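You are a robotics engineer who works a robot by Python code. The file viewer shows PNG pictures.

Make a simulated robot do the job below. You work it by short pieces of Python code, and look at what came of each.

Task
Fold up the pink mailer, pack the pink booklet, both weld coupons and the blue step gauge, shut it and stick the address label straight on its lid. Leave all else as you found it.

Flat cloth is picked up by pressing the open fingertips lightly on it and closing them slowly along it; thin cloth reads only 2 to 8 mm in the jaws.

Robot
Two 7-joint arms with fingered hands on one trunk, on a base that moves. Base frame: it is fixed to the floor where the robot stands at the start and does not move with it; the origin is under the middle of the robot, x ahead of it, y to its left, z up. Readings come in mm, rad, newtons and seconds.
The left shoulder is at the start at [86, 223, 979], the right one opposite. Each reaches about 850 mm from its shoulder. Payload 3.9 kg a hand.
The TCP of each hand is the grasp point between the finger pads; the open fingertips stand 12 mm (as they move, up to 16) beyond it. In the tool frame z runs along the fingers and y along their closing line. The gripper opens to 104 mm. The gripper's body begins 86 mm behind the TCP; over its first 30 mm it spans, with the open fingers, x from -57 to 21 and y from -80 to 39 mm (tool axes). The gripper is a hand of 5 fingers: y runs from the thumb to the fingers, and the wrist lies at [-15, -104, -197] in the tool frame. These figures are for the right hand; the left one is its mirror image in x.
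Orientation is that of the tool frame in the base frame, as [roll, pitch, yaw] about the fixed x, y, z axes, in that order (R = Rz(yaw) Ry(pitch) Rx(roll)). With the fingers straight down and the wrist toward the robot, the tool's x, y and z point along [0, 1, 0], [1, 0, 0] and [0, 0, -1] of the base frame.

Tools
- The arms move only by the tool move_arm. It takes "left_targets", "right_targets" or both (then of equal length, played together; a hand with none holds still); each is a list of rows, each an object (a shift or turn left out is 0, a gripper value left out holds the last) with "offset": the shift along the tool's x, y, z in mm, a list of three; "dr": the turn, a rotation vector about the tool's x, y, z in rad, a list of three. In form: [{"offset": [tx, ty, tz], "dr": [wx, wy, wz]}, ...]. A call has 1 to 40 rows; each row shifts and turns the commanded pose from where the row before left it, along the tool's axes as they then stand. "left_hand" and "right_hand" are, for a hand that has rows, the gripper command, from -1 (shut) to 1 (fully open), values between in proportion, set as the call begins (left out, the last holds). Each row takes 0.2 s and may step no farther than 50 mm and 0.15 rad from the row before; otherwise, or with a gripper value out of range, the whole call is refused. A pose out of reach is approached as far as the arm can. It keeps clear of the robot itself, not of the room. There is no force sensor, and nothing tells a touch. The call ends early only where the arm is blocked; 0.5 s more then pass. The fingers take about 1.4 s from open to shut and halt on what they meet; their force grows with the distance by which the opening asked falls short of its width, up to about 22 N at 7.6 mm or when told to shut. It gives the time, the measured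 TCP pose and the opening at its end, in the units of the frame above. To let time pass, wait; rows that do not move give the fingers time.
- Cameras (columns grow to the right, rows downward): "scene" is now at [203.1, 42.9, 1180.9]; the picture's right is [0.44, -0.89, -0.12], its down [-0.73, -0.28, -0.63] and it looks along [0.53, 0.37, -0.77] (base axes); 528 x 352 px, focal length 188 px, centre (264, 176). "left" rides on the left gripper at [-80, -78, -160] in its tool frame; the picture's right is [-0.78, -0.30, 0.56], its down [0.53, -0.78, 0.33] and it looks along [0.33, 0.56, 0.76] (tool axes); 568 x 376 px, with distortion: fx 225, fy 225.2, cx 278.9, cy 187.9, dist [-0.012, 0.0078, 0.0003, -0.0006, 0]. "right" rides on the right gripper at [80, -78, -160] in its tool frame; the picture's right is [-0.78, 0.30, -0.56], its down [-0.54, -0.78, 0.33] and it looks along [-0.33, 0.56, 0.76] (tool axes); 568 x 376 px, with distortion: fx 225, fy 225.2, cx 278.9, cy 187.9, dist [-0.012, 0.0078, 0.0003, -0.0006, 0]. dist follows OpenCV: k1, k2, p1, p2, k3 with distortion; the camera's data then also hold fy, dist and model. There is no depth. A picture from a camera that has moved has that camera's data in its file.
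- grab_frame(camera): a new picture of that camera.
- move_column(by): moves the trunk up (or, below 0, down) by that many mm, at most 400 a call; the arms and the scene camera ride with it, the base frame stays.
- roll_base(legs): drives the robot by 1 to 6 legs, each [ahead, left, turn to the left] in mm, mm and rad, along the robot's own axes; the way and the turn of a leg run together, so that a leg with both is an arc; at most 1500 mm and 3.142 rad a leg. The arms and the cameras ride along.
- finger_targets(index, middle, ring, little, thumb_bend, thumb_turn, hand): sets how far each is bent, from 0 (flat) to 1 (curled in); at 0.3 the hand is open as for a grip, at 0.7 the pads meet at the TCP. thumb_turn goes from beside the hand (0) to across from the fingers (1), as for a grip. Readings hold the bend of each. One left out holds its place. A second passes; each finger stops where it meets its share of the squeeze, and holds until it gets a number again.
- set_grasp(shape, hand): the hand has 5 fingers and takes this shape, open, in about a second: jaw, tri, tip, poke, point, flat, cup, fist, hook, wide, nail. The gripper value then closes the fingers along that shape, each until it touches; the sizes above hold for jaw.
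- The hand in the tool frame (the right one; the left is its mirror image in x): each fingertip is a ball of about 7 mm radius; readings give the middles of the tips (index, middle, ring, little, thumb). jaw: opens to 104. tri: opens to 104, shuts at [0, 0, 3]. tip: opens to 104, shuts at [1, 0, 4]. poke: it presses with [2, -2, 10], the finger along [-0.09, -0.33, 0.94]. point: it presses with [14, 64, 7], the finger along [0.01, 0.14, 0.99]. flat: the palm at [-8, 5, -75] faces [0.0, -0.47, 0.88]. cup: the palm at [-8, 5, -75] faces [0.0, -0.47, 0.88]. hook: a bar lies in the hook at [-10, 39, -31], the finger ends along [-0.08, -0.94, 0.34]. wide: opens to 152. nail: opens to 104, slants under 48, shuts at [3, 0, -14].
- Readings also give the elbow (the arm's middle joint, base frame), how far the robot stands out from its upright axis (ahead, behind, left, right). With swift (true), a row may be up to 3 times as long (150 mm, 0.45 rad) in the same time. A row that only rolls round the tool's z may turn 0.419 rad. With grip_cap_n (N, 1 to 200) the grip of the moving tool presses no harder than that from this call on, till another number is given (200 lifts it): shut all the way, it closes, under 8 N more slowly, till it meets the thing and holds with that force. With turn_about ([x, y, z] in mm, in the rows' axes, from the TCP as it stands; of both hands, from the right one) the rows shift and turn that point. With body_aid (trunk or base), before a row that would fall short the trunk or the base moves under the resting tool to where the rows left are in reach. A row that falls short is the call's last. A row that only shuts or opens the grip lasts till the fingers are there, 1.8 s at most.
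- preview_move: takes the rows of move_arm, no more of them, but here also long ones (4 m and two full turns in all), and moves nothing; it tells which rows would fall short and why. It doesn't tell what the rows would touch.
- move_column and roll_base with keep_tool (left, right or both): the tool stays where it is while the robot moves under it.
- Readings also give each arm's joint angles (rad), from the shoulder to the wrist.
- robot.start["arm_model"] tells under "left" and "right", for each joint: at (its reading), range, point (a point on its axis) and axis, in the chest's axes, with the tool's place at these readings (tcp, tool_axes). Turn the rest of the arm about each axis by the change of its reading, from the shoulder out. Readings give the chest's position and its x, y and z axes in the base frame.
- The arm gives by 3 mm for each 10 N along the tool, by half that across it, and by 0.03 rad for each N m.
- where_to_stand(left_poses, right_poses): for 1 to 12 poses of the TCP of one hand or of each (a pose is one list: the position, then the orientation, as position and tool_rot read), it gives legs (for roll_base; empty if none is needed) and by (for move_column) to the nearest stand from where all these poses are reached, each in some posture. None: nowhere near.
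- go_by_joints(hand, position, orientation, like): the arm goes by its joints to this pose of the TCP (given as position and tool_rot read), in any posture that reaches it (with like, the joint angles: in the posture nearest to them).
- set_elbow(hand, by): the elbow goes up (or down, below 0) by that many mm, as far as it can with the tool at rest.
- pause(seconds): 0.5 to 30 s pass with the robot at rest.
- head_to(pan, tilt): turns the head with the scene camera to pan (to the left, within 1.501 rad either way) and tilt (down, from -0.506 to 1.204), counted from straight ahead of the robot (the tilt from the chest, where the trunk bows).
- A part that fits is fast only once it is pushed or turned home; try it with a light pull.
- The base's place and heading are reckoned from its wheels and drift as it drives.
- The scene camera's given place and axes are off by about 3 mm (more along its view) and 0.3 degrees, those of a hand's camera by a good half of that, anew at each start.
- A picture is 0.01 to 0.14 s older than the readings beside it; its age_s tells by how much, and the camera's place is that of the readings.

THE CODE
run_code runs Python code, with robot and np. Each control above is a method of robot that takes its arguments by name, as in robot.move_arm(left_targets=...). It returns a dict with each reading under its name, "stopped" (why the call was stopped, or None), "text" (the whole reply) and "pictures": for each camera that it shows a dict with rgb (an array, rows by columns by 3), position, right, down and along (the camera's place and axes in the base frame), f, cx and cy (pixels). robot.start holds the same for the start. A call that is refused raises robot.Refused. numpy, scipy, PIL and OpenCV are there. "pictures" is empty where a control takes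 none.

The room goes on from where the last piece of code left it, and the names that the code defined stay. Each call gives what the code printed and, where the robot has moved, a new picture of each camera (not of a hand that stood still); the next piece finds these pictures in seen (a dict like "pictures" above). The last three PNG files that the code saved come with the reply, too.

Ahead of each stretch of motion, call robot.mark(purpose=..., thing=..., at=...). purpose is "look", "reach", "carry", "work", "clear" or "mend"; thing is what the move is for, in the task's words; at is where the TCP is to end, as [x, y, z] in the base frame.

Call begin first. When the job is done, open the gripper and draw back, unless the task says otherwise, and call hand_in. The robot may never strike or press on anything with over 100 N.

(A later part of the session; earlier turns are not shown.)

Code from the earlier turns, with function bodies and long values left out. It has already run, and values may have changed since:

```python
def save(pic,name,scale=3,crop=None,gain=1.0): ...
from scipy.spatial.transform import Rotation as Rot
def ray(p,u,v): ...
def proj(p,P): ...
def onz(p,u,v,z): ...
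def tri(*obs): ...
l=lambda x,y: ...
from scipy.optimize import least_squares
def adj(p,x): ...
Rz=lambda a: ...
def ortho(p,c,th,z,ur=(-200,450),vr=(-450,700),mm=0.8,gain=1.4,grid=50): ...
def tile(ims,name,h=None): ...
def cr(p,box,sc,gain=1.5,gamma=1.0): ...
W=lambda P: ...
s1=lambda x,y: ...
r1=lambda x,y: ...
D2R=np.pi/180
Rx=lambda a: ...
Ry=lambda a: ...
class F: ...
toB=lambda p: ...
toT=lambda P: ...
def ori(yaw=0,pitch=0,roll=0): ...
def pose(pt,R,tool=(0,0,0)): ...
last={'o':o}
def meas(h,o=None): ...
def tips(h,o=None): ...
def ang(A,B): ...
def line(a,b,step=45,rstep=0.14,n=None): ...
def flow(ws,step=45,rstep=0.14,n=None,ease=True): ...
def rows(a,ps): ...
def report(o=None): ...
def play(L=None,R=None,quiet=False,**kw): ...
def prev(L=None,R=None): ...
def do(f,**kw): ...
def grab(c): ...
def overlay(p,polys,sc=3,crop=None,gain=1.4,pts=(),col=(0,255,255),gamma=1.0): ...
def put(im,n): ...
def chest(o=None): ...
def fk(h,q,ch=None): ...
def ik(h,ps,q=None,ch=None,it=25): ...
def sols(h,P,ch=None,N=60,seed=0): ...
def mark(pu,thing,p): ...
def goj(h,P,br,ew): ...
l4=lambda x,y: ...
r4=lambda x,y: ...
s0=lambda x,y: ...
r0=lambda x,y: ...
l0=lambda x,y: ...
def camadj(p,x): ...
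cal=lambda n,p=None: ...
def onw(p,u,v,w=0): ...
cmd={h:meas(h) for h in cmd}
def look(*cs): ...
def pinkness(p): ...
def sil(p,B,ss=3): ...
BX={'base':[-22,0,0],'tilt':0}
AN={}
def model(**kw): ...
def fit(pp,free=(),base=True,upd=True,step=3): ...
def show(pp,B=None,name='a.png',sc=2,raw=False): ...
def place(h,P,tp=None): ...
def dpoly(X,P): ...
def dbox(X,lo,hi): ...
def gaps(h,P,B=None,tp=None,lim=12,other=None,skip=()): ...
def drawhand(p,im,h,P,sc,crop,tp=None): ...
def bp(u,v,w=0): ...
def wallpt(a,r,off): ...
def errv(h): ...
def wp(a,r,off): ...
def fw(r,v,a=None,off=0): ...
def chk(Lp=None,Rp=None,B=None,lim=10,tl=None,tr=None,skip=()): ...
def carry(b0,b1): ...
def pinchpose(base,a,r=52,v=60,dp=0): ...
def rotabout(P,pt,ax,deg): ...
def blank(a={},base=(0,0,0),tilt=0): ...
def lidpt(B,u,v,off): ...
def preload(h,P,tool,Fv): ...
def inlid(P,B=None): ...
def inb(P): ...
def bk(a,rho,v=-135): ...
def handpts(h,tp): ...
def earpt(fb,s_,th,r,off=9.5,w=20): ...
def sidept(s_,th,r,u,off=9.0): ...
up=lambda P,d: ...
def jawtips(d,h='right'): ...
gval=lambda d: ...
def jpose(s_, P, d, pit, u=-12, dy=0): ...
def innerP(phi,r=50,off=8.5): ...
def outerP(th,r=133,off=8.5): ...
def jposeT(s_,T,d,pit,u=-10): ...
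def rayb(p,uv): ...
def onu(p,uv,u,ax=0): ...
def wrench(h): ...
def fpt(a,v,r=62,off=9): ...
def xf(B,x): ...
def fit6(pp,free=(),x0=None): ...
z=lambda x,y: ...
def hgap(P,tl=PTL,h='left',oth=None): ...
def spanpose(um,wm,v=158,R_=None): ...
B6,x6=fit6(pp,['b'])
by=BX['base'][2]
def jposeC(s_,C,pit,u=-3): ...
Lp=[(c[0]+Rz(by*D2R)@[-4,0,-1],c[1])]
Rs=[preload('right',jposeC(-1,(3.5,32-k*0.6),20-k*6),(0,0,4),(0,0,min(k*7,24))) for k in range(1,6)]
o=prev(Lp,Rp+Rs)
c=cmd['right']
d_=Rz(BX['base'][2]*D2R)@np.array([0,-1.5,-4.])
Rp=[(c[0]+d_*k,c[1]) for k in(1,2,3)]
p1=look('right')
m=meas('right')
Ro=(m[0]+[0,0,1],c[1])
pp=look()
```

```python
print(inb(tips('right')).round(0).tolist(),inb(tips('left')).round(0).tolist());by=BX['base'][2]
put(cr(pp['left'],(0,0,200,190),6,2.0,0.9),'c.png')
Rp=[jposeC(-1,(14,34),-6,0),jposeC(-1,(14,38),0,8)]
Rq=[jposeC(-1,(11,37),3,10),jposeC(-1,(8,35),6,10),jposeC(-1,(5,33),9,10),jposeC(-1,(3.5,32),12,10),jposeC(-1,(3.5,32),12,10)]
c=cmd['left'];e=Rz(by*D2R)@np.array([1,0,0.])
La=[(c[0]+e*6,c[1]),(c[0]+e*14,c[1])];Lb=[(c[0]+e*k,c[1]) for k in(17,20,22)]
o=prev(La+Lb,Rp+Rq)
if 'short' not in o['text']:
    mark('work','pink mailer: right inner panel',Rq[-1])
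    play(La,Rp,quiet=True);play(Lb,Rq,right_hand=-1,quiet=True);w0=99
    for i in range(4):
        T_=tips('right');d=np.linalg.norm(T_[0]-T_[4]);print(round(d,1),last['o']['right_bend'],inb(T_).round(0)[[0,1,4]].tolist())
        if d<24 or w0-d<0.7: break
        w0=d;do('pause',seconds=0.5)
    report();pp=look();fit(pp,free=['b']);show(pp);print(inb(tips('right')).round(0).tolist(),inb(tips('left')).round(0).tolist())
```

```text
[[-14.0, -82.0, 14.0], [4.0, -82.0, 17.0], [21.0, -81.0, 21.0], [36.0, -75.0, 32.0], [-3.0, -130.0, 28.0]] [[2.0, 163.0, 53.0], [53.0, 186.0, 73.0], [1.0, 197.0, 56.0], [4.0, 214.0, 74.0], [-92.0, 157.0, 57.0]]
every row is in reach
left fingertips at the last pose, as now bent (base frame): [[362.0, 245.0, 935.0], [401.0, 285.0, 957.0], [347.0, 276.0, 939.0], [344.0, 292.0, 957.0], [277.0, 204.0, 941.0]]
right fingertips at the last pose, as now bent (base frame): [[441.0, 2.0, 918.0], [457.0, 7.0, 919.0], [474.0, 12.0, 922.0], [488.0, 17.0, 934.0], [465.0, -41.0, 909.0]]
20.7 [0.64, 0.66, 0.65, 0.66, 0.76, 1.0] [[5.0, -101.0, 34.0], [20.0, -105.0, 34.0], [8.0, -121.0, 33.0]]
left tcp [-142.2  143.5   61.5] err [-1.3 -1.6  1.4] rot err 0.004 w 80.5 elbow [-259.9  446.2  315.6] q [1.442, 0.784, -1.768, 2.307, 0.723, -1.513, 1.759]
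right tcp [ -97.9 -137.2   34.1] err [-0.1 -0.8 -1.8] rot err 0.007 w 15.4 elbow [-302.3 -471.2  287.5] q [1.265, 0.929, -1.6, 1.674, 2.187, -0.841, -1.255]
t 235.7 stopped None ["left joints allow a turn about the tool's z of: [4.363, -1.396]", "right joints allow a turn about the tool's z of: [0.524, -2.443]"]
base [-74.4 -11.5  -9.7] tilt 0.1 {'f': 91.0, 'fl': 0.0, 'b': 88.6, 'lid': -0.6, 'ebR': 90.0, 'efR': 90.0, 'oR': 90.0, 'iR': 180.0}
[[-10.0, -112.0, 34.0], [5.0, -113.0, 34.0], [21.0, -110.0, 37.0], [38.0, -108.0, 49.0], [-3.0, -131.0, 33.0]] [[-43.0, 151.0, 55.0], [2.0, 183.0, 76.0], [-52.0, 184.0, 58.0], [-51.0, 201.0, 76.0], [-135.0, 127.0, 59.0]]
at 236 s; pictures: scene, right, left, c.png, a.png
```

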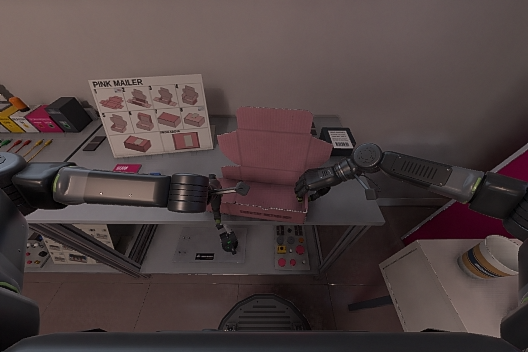

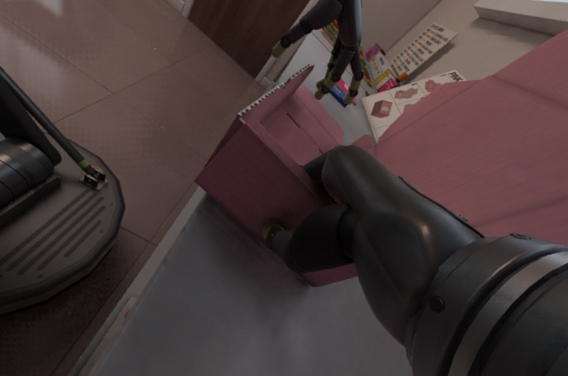

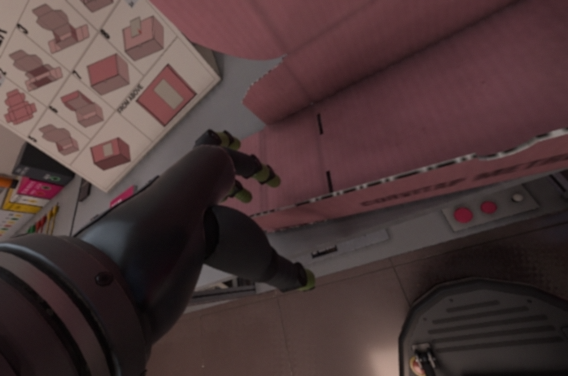

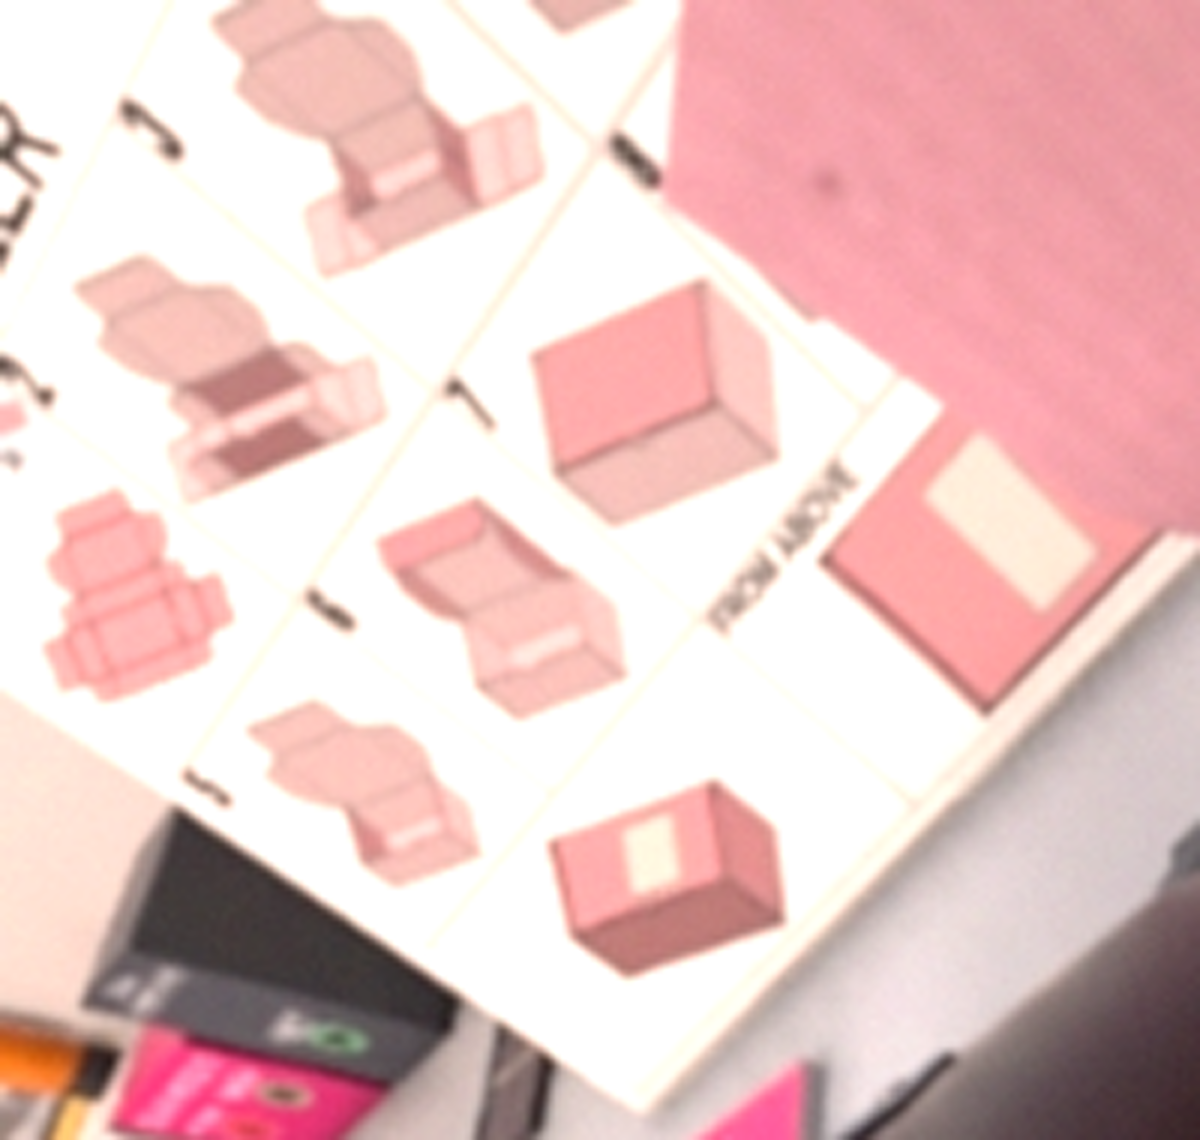

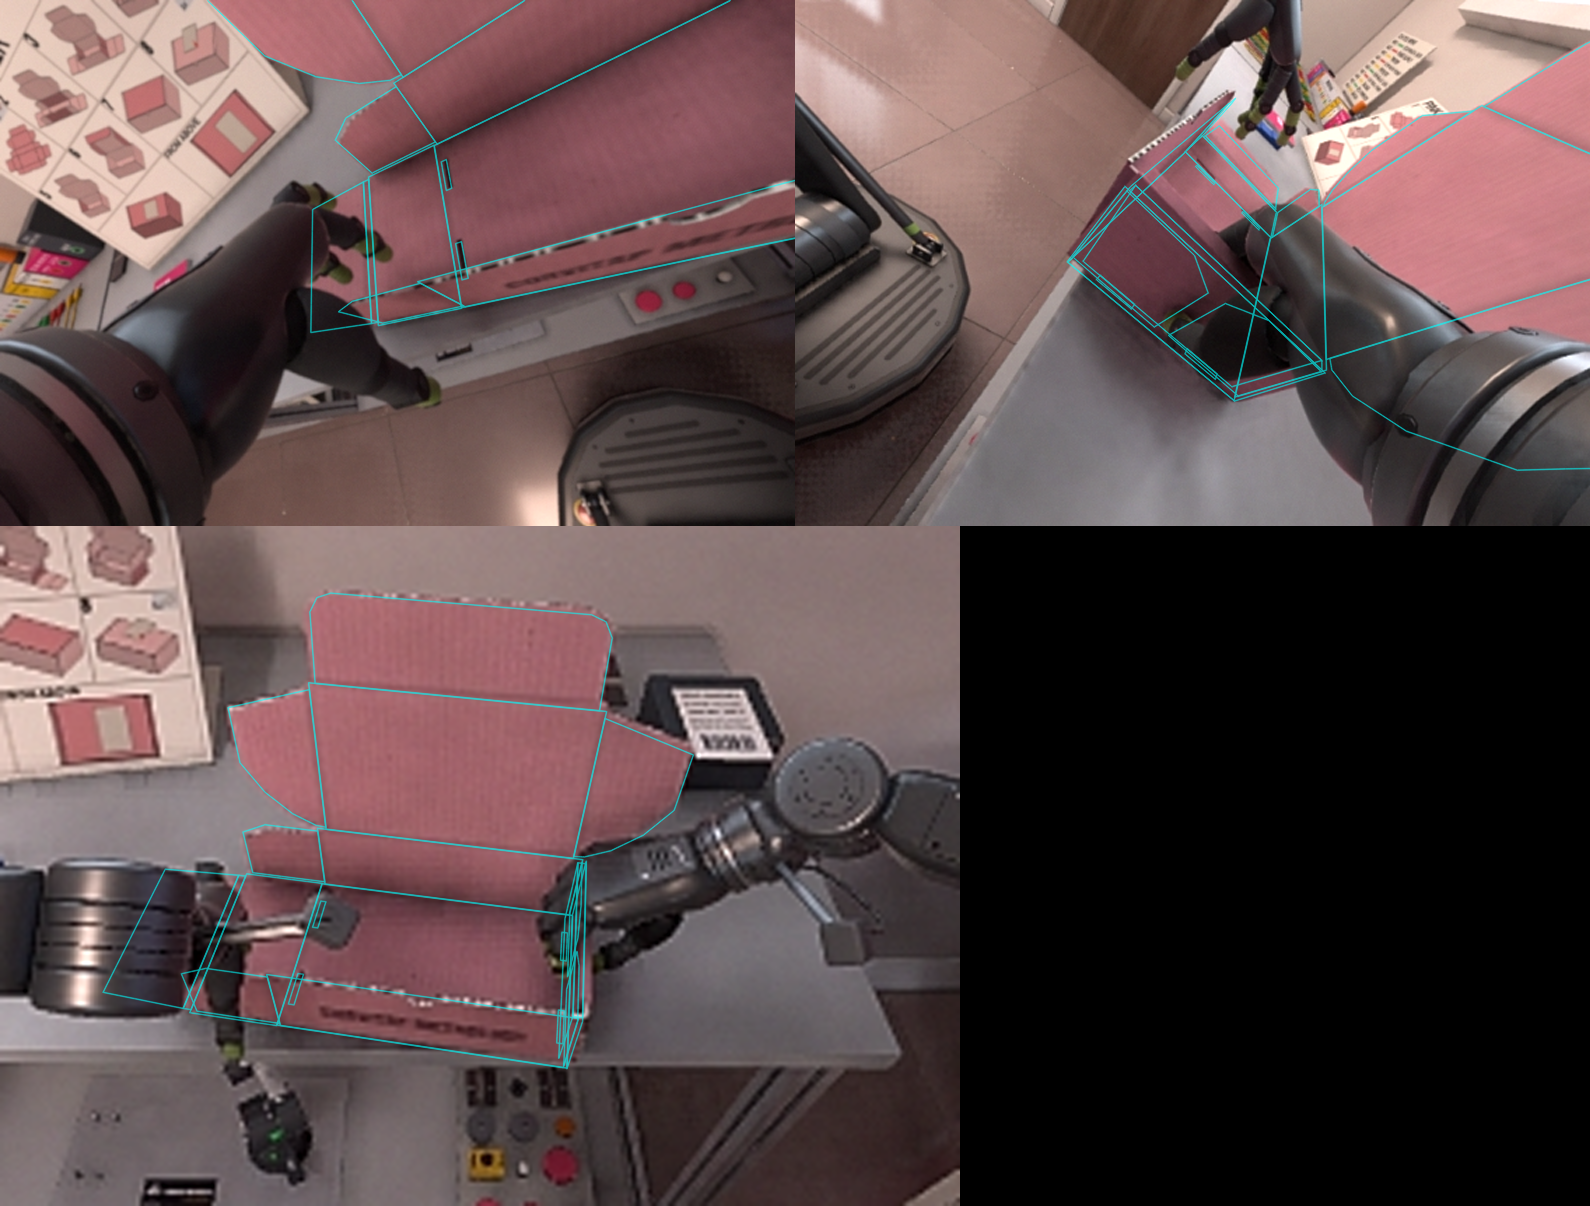

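```python
import inspect
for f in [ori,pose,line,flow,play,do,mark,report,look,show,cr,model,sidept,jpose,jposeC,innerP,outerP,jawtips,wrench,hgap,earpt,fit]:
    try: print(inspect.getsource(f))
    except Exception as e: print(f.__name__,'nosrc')
pp=look('scene','left','right')
print(type(pp), pp.keys() if hasattr(pp,'keys') else '')
from PIL import Image
for k in pp:
    Image.fromarray(pp[k]['rgb']).resize((pp[k]['rgb'].shape[1]*2,pp[k]['rgb'].shape[0]*2),Image.LANCZOS).save(k+'.png')
```

```text
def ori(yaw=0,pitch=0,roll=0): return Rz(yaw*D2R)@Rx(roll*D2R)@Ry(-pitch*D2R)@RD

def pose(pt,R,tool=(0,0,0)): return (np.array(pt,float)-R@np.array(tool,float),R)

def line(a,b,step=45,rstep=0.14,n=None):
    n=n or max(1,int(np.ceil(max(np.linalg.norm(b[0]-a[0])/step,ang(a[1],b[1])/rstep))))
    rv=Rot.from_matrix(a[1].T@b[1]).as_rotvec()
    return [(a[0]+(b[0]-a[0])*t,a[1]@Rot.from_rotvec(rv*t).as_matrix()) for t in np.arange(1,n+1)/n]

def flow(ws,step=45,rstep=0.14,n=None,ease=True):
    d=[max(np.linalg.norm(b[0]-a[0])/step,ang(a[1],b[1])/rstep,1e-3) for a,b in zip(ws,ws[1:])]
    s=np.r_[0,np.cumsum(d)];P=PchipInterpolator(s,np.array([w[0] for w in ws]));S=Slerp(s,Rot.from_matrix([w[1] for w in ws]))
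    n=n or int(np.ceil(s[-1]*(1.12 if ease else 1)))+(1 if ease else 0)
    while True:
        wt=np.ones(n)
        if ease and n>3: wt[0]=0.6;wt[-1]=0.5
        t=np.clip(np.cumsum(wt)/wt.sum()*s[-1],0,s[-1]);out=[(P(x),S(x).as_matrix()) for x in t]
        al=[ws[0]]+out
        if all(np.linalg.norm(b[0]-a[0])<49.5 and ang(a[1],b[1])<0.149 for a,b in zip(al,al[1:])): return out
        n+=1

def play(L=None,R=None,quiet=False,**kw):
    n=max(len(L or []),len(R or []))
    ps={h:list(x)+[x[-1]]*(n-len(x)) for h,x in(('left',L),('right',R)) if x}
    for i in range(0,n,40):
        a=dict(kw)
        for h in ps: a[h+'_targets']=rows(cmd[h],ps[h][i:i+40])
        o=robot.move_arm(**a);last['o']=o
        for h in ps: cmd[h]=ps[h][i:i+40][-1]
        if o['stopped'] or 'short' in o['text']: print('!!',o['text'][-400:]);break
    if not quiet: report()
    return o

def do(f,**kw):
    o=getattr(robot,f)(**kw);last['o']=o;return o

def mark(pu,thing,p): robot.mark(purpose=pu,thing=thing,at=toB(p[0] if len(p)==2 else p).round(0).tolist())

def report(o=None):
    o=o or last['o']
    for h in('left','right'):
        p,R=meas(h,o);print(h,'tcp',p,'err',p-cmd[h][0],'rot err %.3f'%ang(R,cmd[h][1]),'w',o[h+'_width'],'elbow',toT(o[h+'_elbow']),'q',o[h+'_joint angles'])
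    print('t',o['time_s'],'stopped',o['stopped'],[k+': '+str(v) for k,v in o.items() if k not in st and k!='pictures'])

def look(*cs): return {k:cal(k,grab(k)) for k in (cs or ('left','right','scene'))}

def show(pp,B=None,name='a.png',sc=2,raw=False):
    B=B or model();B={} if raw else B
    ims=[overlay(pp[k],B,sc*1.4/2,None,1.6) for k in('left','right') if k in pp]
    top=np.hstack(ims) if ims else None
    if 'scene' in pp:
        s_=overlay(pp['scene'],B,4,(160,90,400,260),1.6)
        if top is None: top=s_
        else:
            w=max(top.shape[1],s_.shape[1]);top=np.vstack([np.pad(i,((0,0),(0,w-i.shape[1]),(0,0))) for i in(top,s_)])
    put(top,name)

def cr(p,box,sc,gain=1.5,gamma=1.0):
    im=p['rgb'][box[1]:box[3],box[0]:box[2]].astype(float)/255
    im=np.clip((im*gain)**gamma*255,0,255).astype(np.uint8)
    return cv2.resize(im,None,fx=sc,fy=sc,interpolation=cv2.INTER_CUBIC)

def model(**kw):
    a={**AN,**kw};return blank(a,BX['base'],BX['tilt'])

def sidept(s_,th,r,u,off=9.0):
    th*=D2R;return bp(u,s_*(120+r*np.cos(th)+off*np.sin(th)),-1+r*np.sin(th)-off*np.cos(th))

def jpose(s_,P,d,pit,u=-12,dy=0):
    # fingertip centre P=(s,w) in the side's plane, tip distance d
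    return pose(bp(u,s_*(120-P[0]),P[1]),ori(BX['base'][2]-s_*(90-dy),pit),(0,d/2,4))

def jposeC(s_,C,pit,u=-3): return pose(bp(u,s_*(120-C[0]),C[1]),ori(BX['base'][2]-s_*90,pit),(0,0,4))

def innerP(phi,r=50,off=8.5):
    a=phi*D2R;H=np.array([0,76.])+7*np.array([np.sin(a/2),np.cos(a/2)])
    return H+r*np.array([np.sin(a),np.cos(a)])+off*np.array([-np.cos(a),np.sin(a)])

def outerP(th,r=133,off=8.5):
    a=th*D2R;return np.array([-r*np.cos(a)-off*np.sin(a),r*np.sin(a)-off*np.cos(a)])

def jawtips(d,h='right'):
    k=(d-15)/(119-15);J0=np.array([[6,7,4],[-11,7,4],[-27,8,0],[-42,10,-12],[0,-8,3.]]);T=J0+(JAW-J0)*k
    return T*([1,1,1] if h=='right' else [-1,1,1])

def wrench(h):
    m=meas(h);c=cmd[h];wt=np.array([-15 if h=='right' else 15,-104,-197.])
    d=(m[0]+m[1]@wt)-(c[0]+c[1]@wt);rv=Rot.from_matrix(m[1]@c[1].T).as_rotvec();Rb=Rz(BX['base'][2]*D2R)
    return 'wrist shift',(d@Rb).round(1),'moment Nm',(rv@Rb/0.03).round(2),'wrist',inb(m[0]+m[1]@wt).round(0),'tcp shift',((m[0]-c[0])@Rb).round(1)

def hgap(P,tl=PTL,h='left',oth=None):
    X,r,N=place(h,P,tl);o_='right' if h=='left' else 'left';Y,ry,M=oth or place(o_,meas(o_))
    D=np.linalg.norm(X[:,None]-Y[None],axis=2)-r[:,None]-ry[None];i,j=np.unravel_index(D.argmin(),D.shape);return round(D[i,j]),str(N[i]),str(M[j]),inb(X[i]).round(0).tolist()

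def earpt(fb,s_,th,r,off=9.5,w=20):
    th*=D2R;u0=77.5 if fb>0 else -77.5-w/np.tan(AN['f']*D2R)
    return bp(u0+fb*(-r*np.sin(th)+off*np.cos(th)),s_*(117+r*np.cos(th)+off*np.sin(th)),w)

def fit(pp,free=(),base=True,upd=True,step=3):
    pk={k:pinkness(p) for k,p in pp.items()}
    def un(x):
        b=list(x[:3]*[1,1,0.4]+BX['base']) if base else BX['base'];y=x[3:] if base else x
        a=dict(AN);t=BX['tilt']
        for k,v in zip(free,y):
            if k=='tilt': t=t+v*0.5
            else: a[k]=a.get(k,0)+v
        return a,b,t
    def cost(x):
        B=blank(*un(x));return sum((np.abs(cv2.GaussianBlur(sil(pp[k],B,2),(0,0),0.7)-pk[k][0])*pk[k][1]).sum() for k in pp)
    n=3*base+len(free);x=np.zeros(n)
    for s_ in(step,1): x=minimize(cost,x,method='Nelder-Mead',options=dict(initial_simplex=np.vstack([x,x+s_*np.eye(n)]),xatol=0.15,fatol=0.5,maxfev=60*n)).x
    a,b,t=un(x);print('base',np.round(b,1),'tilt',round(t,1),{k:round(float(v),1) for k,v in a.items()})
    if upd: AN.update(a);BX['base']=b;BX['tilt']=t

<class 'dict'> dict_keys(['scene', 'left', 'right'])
at 236 s; pictures: scene.png, left.png, right.png
```

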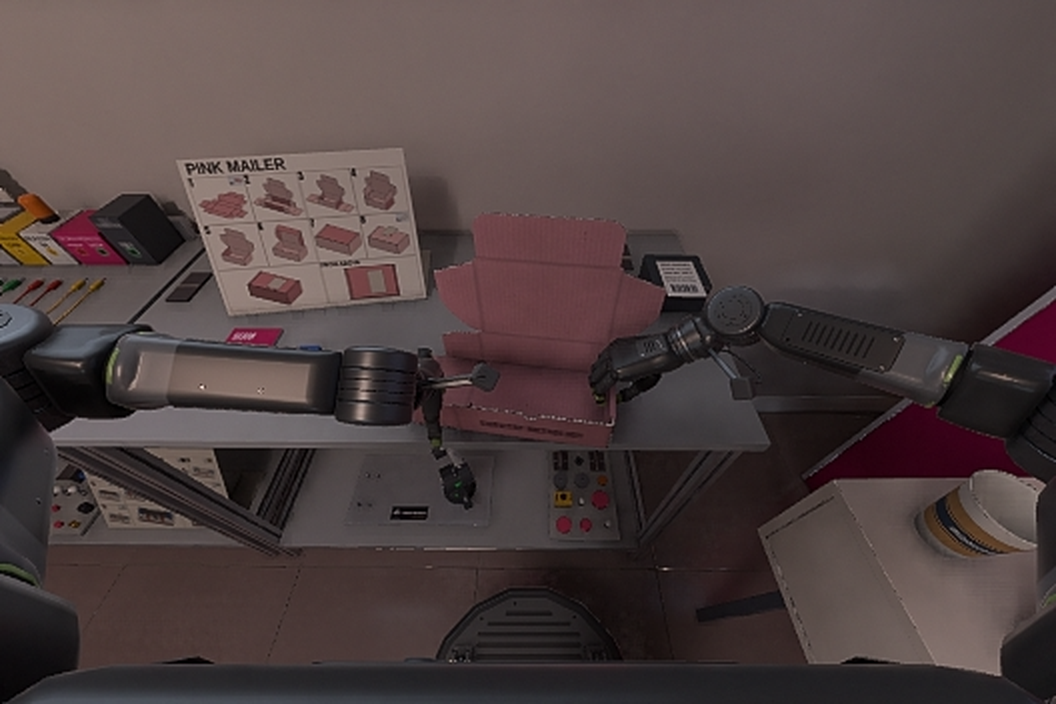

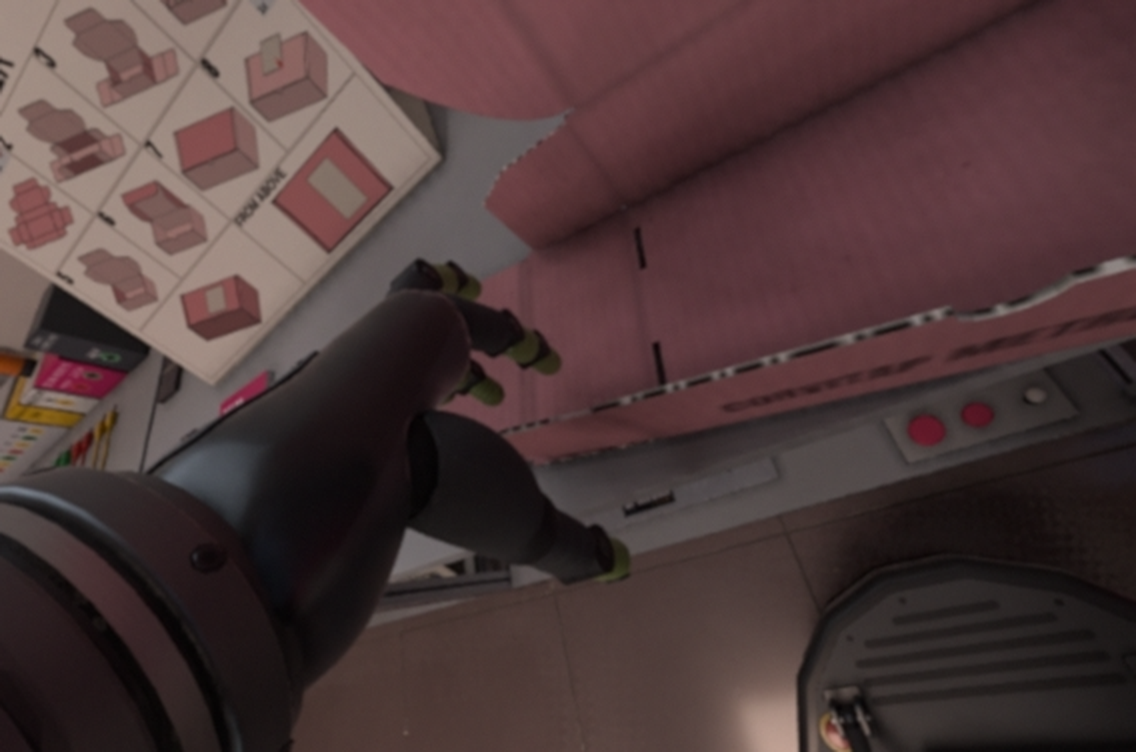

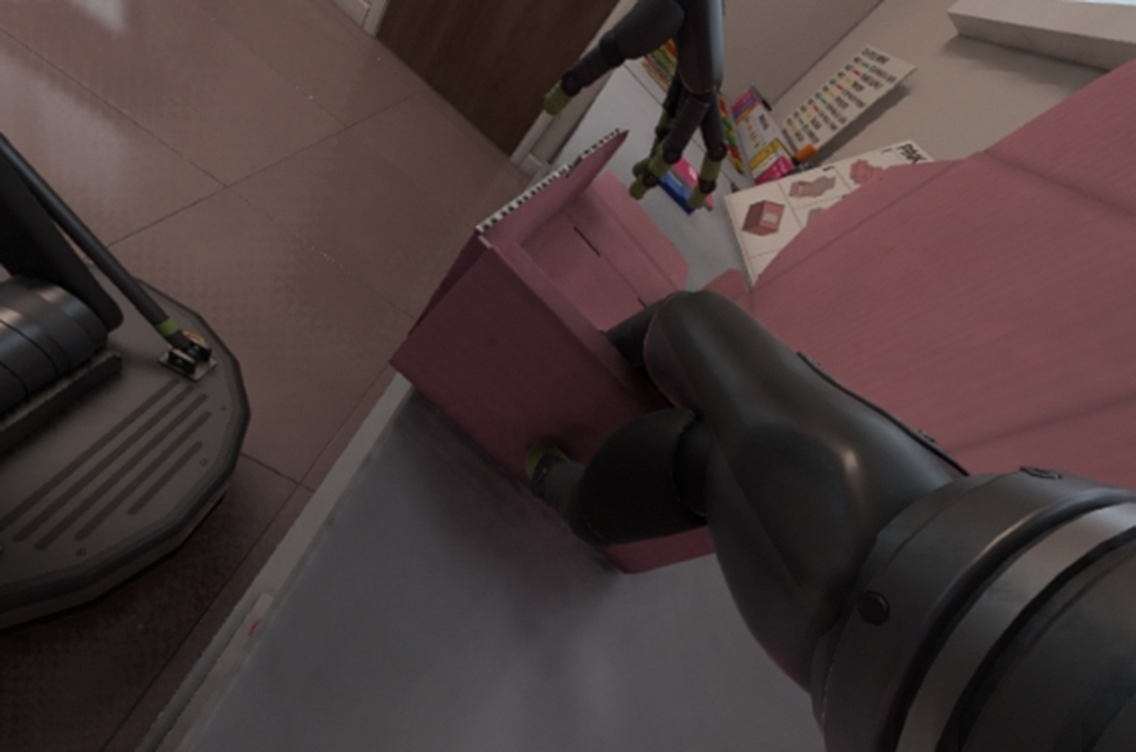

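```python
fr=[grab('right')['rgb'].astype(float) for i in range(6)]
p=dict(pp['right']);p['rgb']=np.mean(fr,0).astype(np.uint8)
a=cr(p,(190,50,370,200),6,2.2,0.9)
put(a,'a.png')
b=overlay(p,model(),6,(190,50,370,200),2.2)
put(b,'b.png')
print(inb(toT(pp['right']['position'])) if 'position' in pp['right'] else pp['right'].keys())
```

```text
[ -61.  -251.2  173. ]
at 236 s; pictures: a.png, b.png
```

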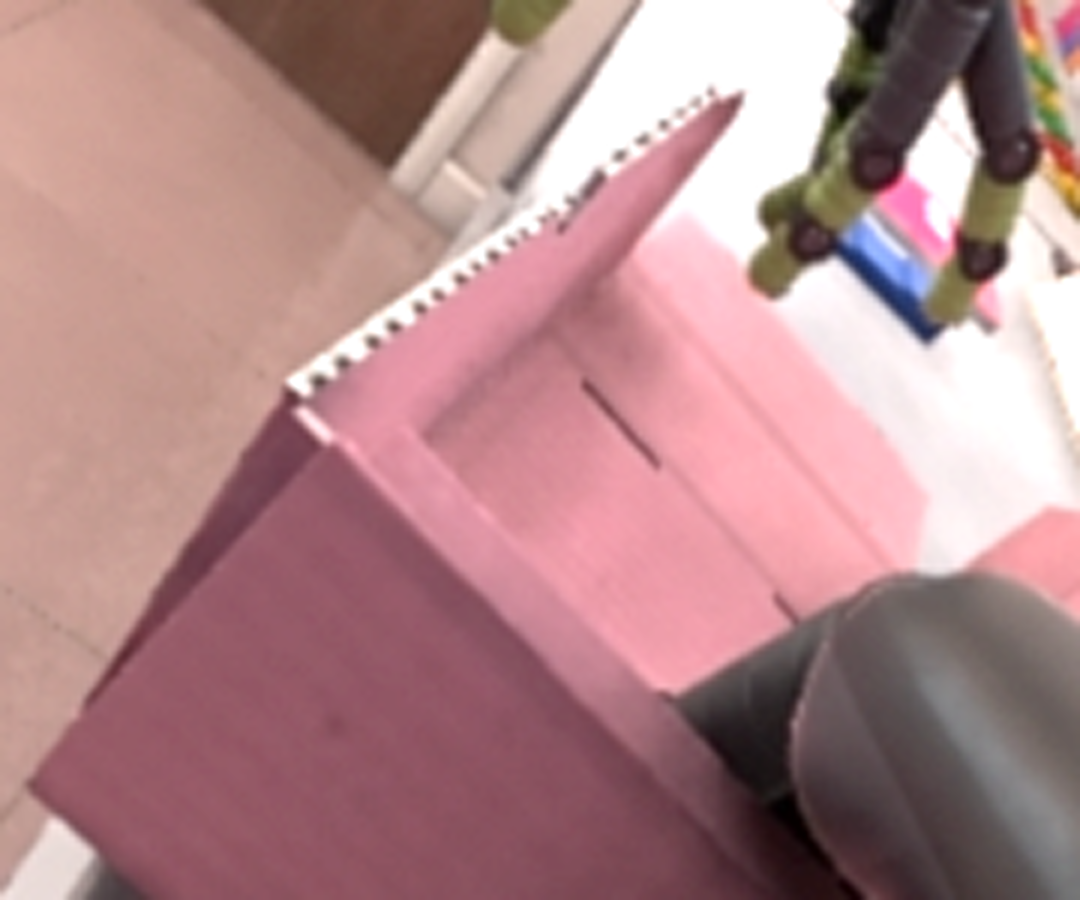

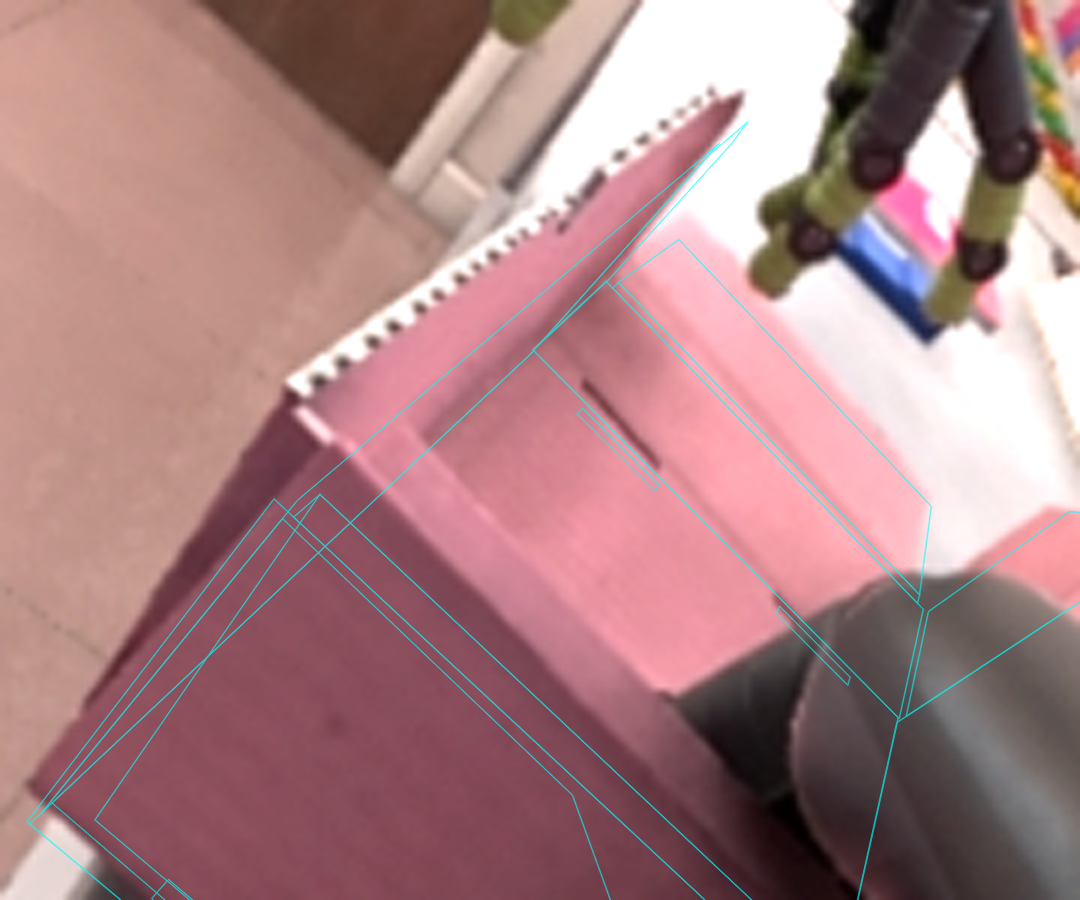

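```python
AN['f']=85
B6,x6=fit6(pp,['f','b','oR'])
show(pp,B6,'a.png')
put(cr(pp['left'],(220,40,568,260),3,1.8),'b.png')
put(cr(pp['scene'],(200,95,350,240),7,1.8),'c.png')
```

```text
shift [ 0.2 -1.8  1.2] rot [-0.4  0.9  0.2] {'f': np.float64(83.5), 'b': np.float64(89.5), 'oR': np.float64(89.9)} cost 30968 30550
at 236 s; pictures: a.png, b.png, c.png
```

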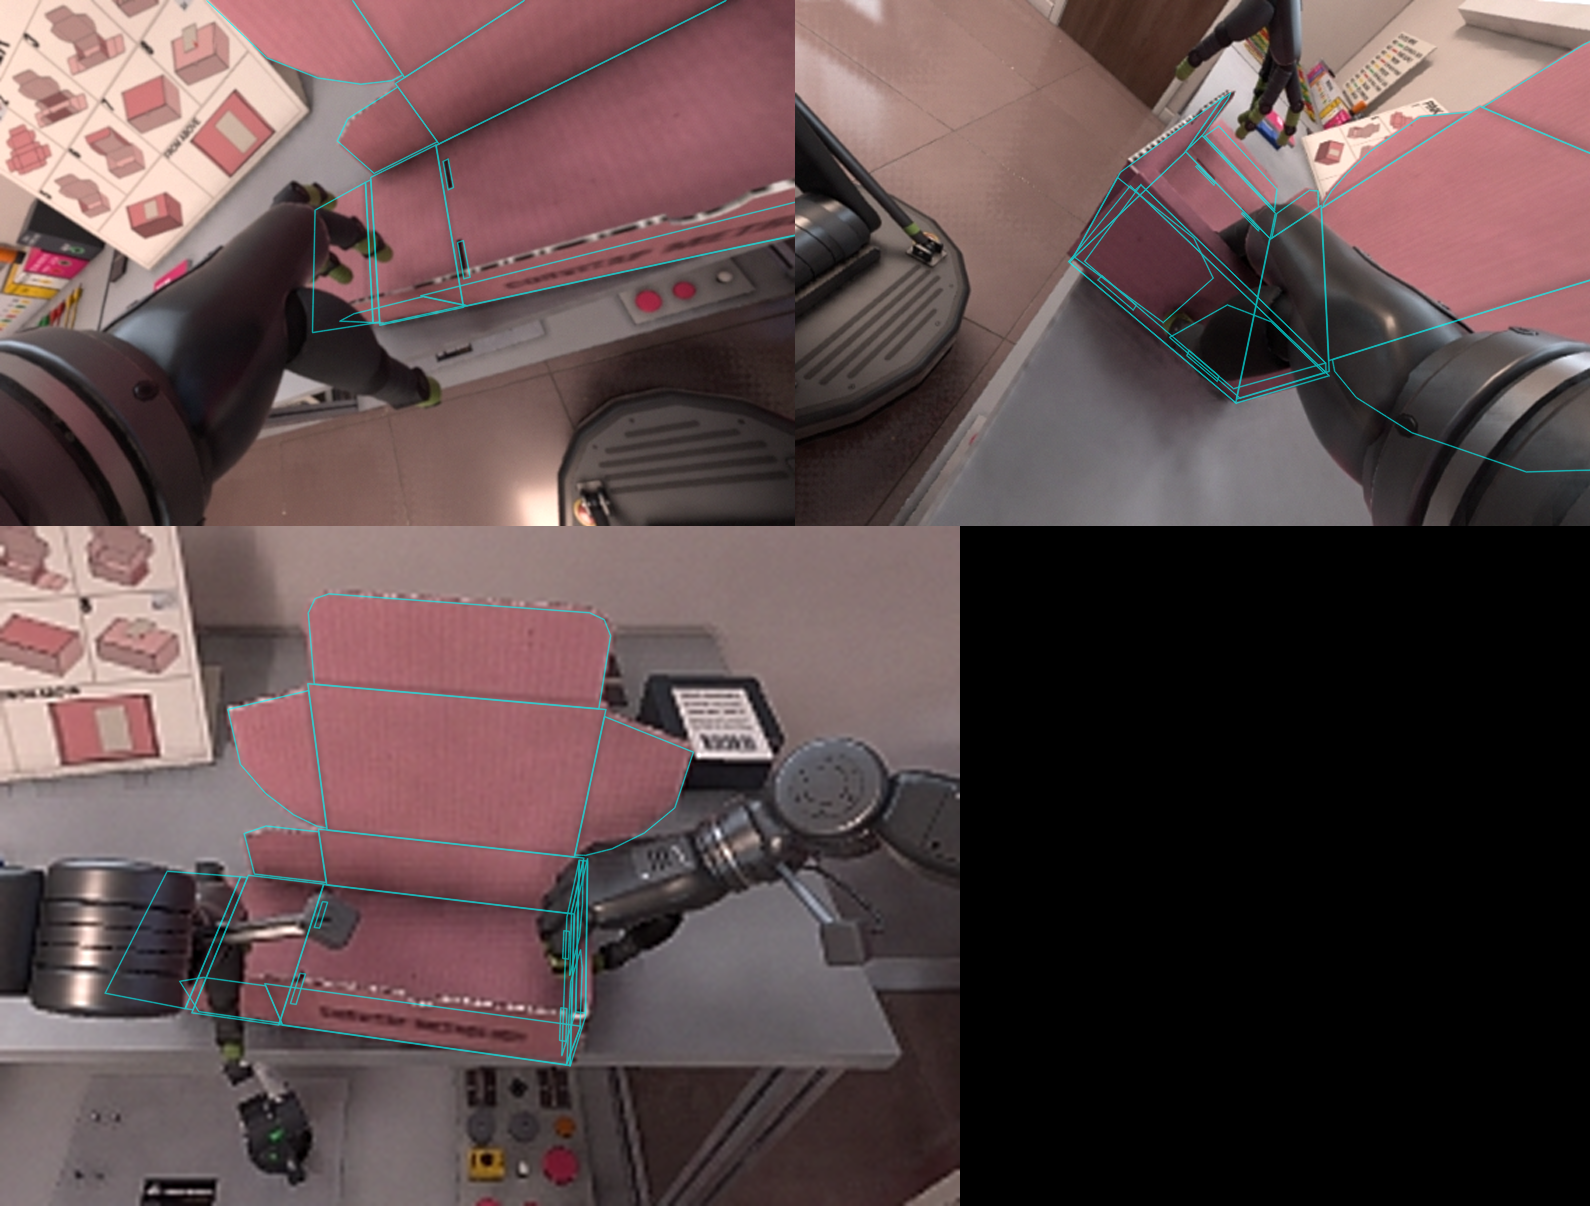

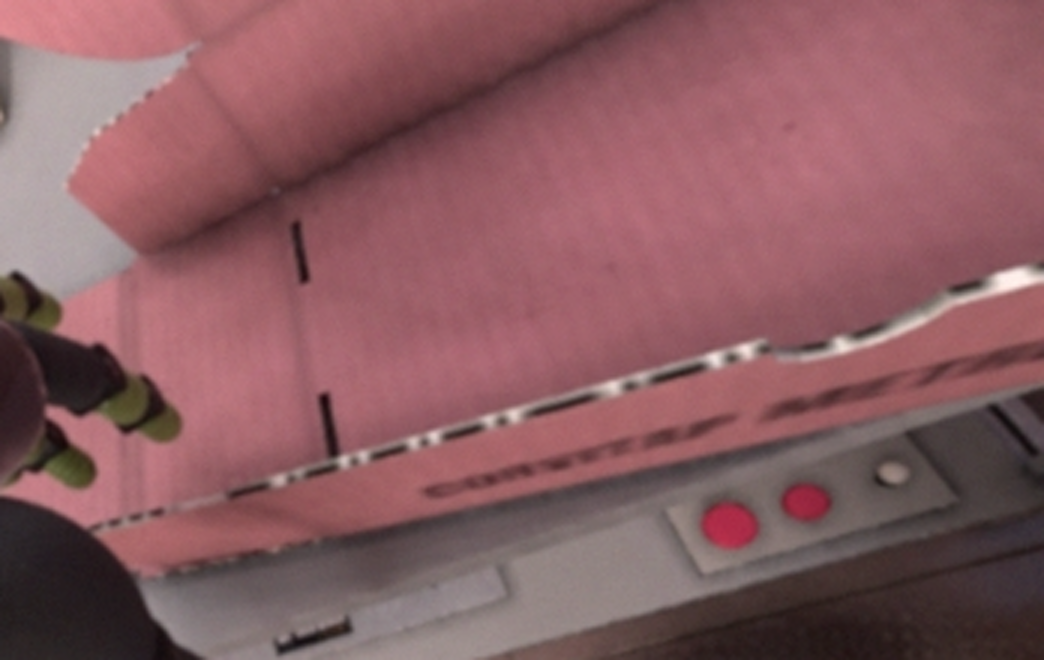

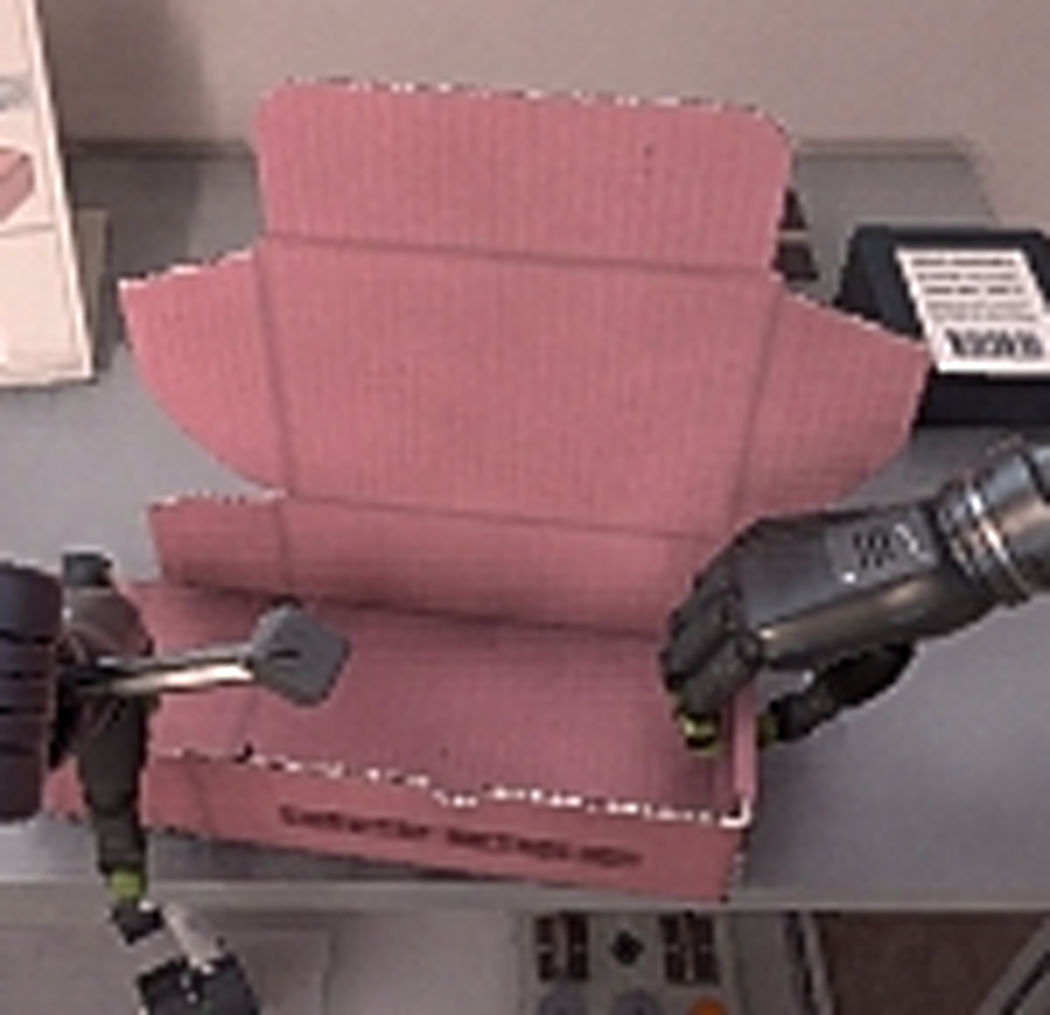

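```python
Rr,Ll,Ss=pp['right'],pp['left'],pp['scene']
def t3(n,*ob):
    X,e=tri(*ob);print(n,inb(toT(X)).round(1),e.round(1))
t3('front top right',(Rr,238.3,114.2),(Ss,306.7,212.1))
t3('notch L',(Rr,290.5,78.7),(Ll,475,154))
t3('notch R',(Rr,281.3,85.5),(Ll,538,135.7))
t3('bottom FR',(Rr,195,180.8),(Ss,303.6,223.6))
t3('slot LF back end',(Rr,190+660/6,50+467/6),(Ll,220+324/3,40+394/3))
t3('slot LB front end',(Rr,190+778/6,50+597/6),(Ll,220+305/3,40+283/3))
t3('back wall top L',(Ss,200+284/7,95+494/7),(Ll,220+192/3,40+50/3))
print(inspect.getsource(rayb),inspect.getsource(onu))
def onv(p,u,v,vv):
    o,d=rayb(p,u,v);return o+d*(vv-o[1])/d[1]
for n,uv in dict(outtop=(245.8,124.2),fronttop=(238.3,114.2),bot=(195,180.8)).items(): print(n,onv(Rr,*uv,-121.5).round(1),onv(Rr,*uv,-124).round(1))
print('spine far',onv(Rr,190+410/6,50+422/6,-111.5).round(1),onv(Rr,190+660/6,50+690/6,-111.5).round(1))
print('outer top 2',onv(Rr,190+790/6,50+890/6,-121.5).round(1))
print([inb(t).round(1) for t in tips('right')])
```

```text
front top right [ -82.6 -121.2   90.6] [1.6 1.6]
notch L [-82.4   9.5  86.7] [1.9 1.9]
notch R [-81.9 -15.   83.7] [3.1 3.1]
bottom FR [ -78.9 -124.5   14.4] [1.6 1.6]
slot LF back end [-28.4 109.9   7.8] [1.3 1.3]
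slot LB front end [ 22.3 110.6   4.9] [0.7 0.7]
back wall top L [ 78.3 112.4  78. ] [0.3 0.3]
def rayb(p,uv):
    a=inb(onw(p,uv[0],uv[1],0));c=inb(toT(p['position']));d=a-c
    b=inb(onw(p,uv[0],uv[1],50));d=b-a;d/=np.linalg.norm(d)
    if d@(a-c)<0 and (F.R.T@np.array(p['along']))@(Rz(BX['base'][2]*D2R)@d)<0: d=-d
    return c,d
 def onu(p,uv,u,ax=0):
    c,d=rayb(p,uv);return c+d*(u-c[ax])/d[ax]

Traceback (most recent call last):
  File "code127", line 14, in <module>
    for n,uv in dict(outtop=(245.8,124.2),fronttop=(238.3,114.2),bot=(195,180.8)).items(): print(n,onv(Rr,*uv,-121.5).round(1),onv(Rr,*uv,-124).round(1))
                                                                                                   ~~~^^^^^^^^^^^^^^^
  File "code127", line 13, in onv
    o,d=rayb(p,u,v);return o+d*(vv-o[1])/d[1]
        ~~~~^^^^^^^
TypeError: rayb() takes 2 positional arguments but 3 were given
at 236 s; pictures: none, as the robot has not moved
```

```python
def pfit(obs,a0,x0=None):
    # obs: (picture,(px,py),func(angles)->point in blank frame); a0: free params
    ks=list(a0)
    def TT(x):
        Rm=Rot.from_rotvec(x[3:6]*D2R).as_matrix();return lambda P:bp(*(Rm@np.array(P,float)+x[:3]))
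    def rs(x):
        T=TT(x);a=dict(zip(ks,x[6:]));return np.concatenate([(proj(p,toB(T(fn(a) if callable(fn) else fn)))[0]-uv) for p,uv,fn in obs])
    s=least_squares(rs,np.r_[np.zeros(6),[a0[k] for k in ks]],loss='soft_l1')
    print('shift',s.x[:3].round(1),'rot',s.x[3:6].round(1),dict(zip(ks,s.x[6:].round(1))));print(s.fun.reshape(-1,2).round(1).tolist())
    return s.x
r6=lambda x,y:(190+x/6,50+y/6);l3=lambda x,y:(220+x/3,40+y/3);s7=lambda x,y:(200+x/7,95+y/7)
fwp=lambda v,r=76:(lambda a:(-77.5-r*np.cos(a['f']*D2R),v,r*np.sin(a['f']*D2R)))
bwp=lambda v,r=76:(lambda a:(77.5+r*np.cos(a['b']*D2R),v,r*np.sin(a['b']*D2R)))
obs=[(Rr,r6(290,385),fwp(-118.5)),(Ss,s7(747,820),fwp(-118.5)),(Rr,r6(30,785),(-78,-121.5,-1)),(Ss,s7(725,900),(-79,-121,-2)),
(Rr,r6(660,467),(-25.5,113.5,0)),(Ll,l3(324,394),(-25.5,113.5,0)),(Rr,r6(778,597),(25.5,113.5,0)),(Ll,l3(305,283),(25.5,113.5,0)),(Rr,r6(585,382),(-56.5,113.5,0)),(Ll,l3(296,222),(56.5,113.5,0)),
(Ss,s7(284,494),bwp(113)),(Ll,l3(192,50),bwp(113)),(Ll,l3(765,342),fwp(12)),(Ll,l3(955,287),fwp(-12)),(Rr,r6(742,95),fwp(166)),
(Ss,s7(255,240),bwp(109,227.5)),(Ss,s7(780,275),bwp(-109,227.5)),(Rr,(987/2,152/2),bwp(109,227.5)),(Rr,(626/2,573/2),(78,-121.5,-1))]
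x=pfit(obs,dict(f=85,b=89))
Rm=Rot.from_rotvec(x[3:6]*D2R).as_matrix();loc=lambda P:Rm.T@(P-x[:3])
def onvl(p,uv,vv):
    c,d=rayb(p,uv);c=loc(c);d=Rm.T@d;return (c+d*(vv-c[1])/d[1]).round(1)
for n,uv,vv in [('outer top',r6(335,445),-121.5),('outer top 2',r6(790,890),-121.5),('spine far',r6(410,422),-111.5),('spine far2',r6(660,690),-111.5),('ear top',r6(300,408),-118.5),('ear top',r6(330,438),-118.5)]: print(n,onvl(Rr,uv,vv))
print([loc(inb(t)).round(1) for t in tips('right')],wrench('right'))
```

```text
shift [-2.9 -2.8  7.9] rot [-1.   2.8 -0.1] {'f': np.float64(86.9), 'b': np.float64(89.7)}
[[4.9, 2.5], [-0.4, 0.0], [-0.4, -0.9], [-0.1, 1.7], [0.6, 0.4], [0.0, 1.4], [0.4, 0.3], [0.2, 0.4], [0.7, 0.8], [-0.1, 0.5], [0.2, -0.0], [1.1, -0.9], [-2.1, 0.5], [1.3, 0.7], [4.2, -3.3], [0.5, -1.1], [0.1, -0.1], [-0.7, -0.1], [1.5, 1.0]]
outer top [ -77.  -121.5   75.2]
outer top 2 [  -3.8 -121.5   77.7]
spine far [ -73.4 -111.5   78.2]
spine far2 [ -30.6 -111.5   77.9]
ear top [ -82.6 -118.5   73.3]
ear top [ -78.1 -118.5   73.4]
[array([  -8.5, -109.7,   24. ]), array([   7.2, -110.2,   24.1]), array([  23.1, -107.4,   28.1]), array([  39. , -106.1,   41.2]), array([  -1.1, -129. ,   22.7])] ('wrist shift', array([-0.5, -1.6, -2.3]), 'moment Nm', array([ 0.2, -0.1,  0.1]), 'wrist', array([  40., -266.,  205.]), 'tcp shift', array([-0. , -0.8, -1.8]))
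at 236 s; pictures: none, as the robot has not moved
```

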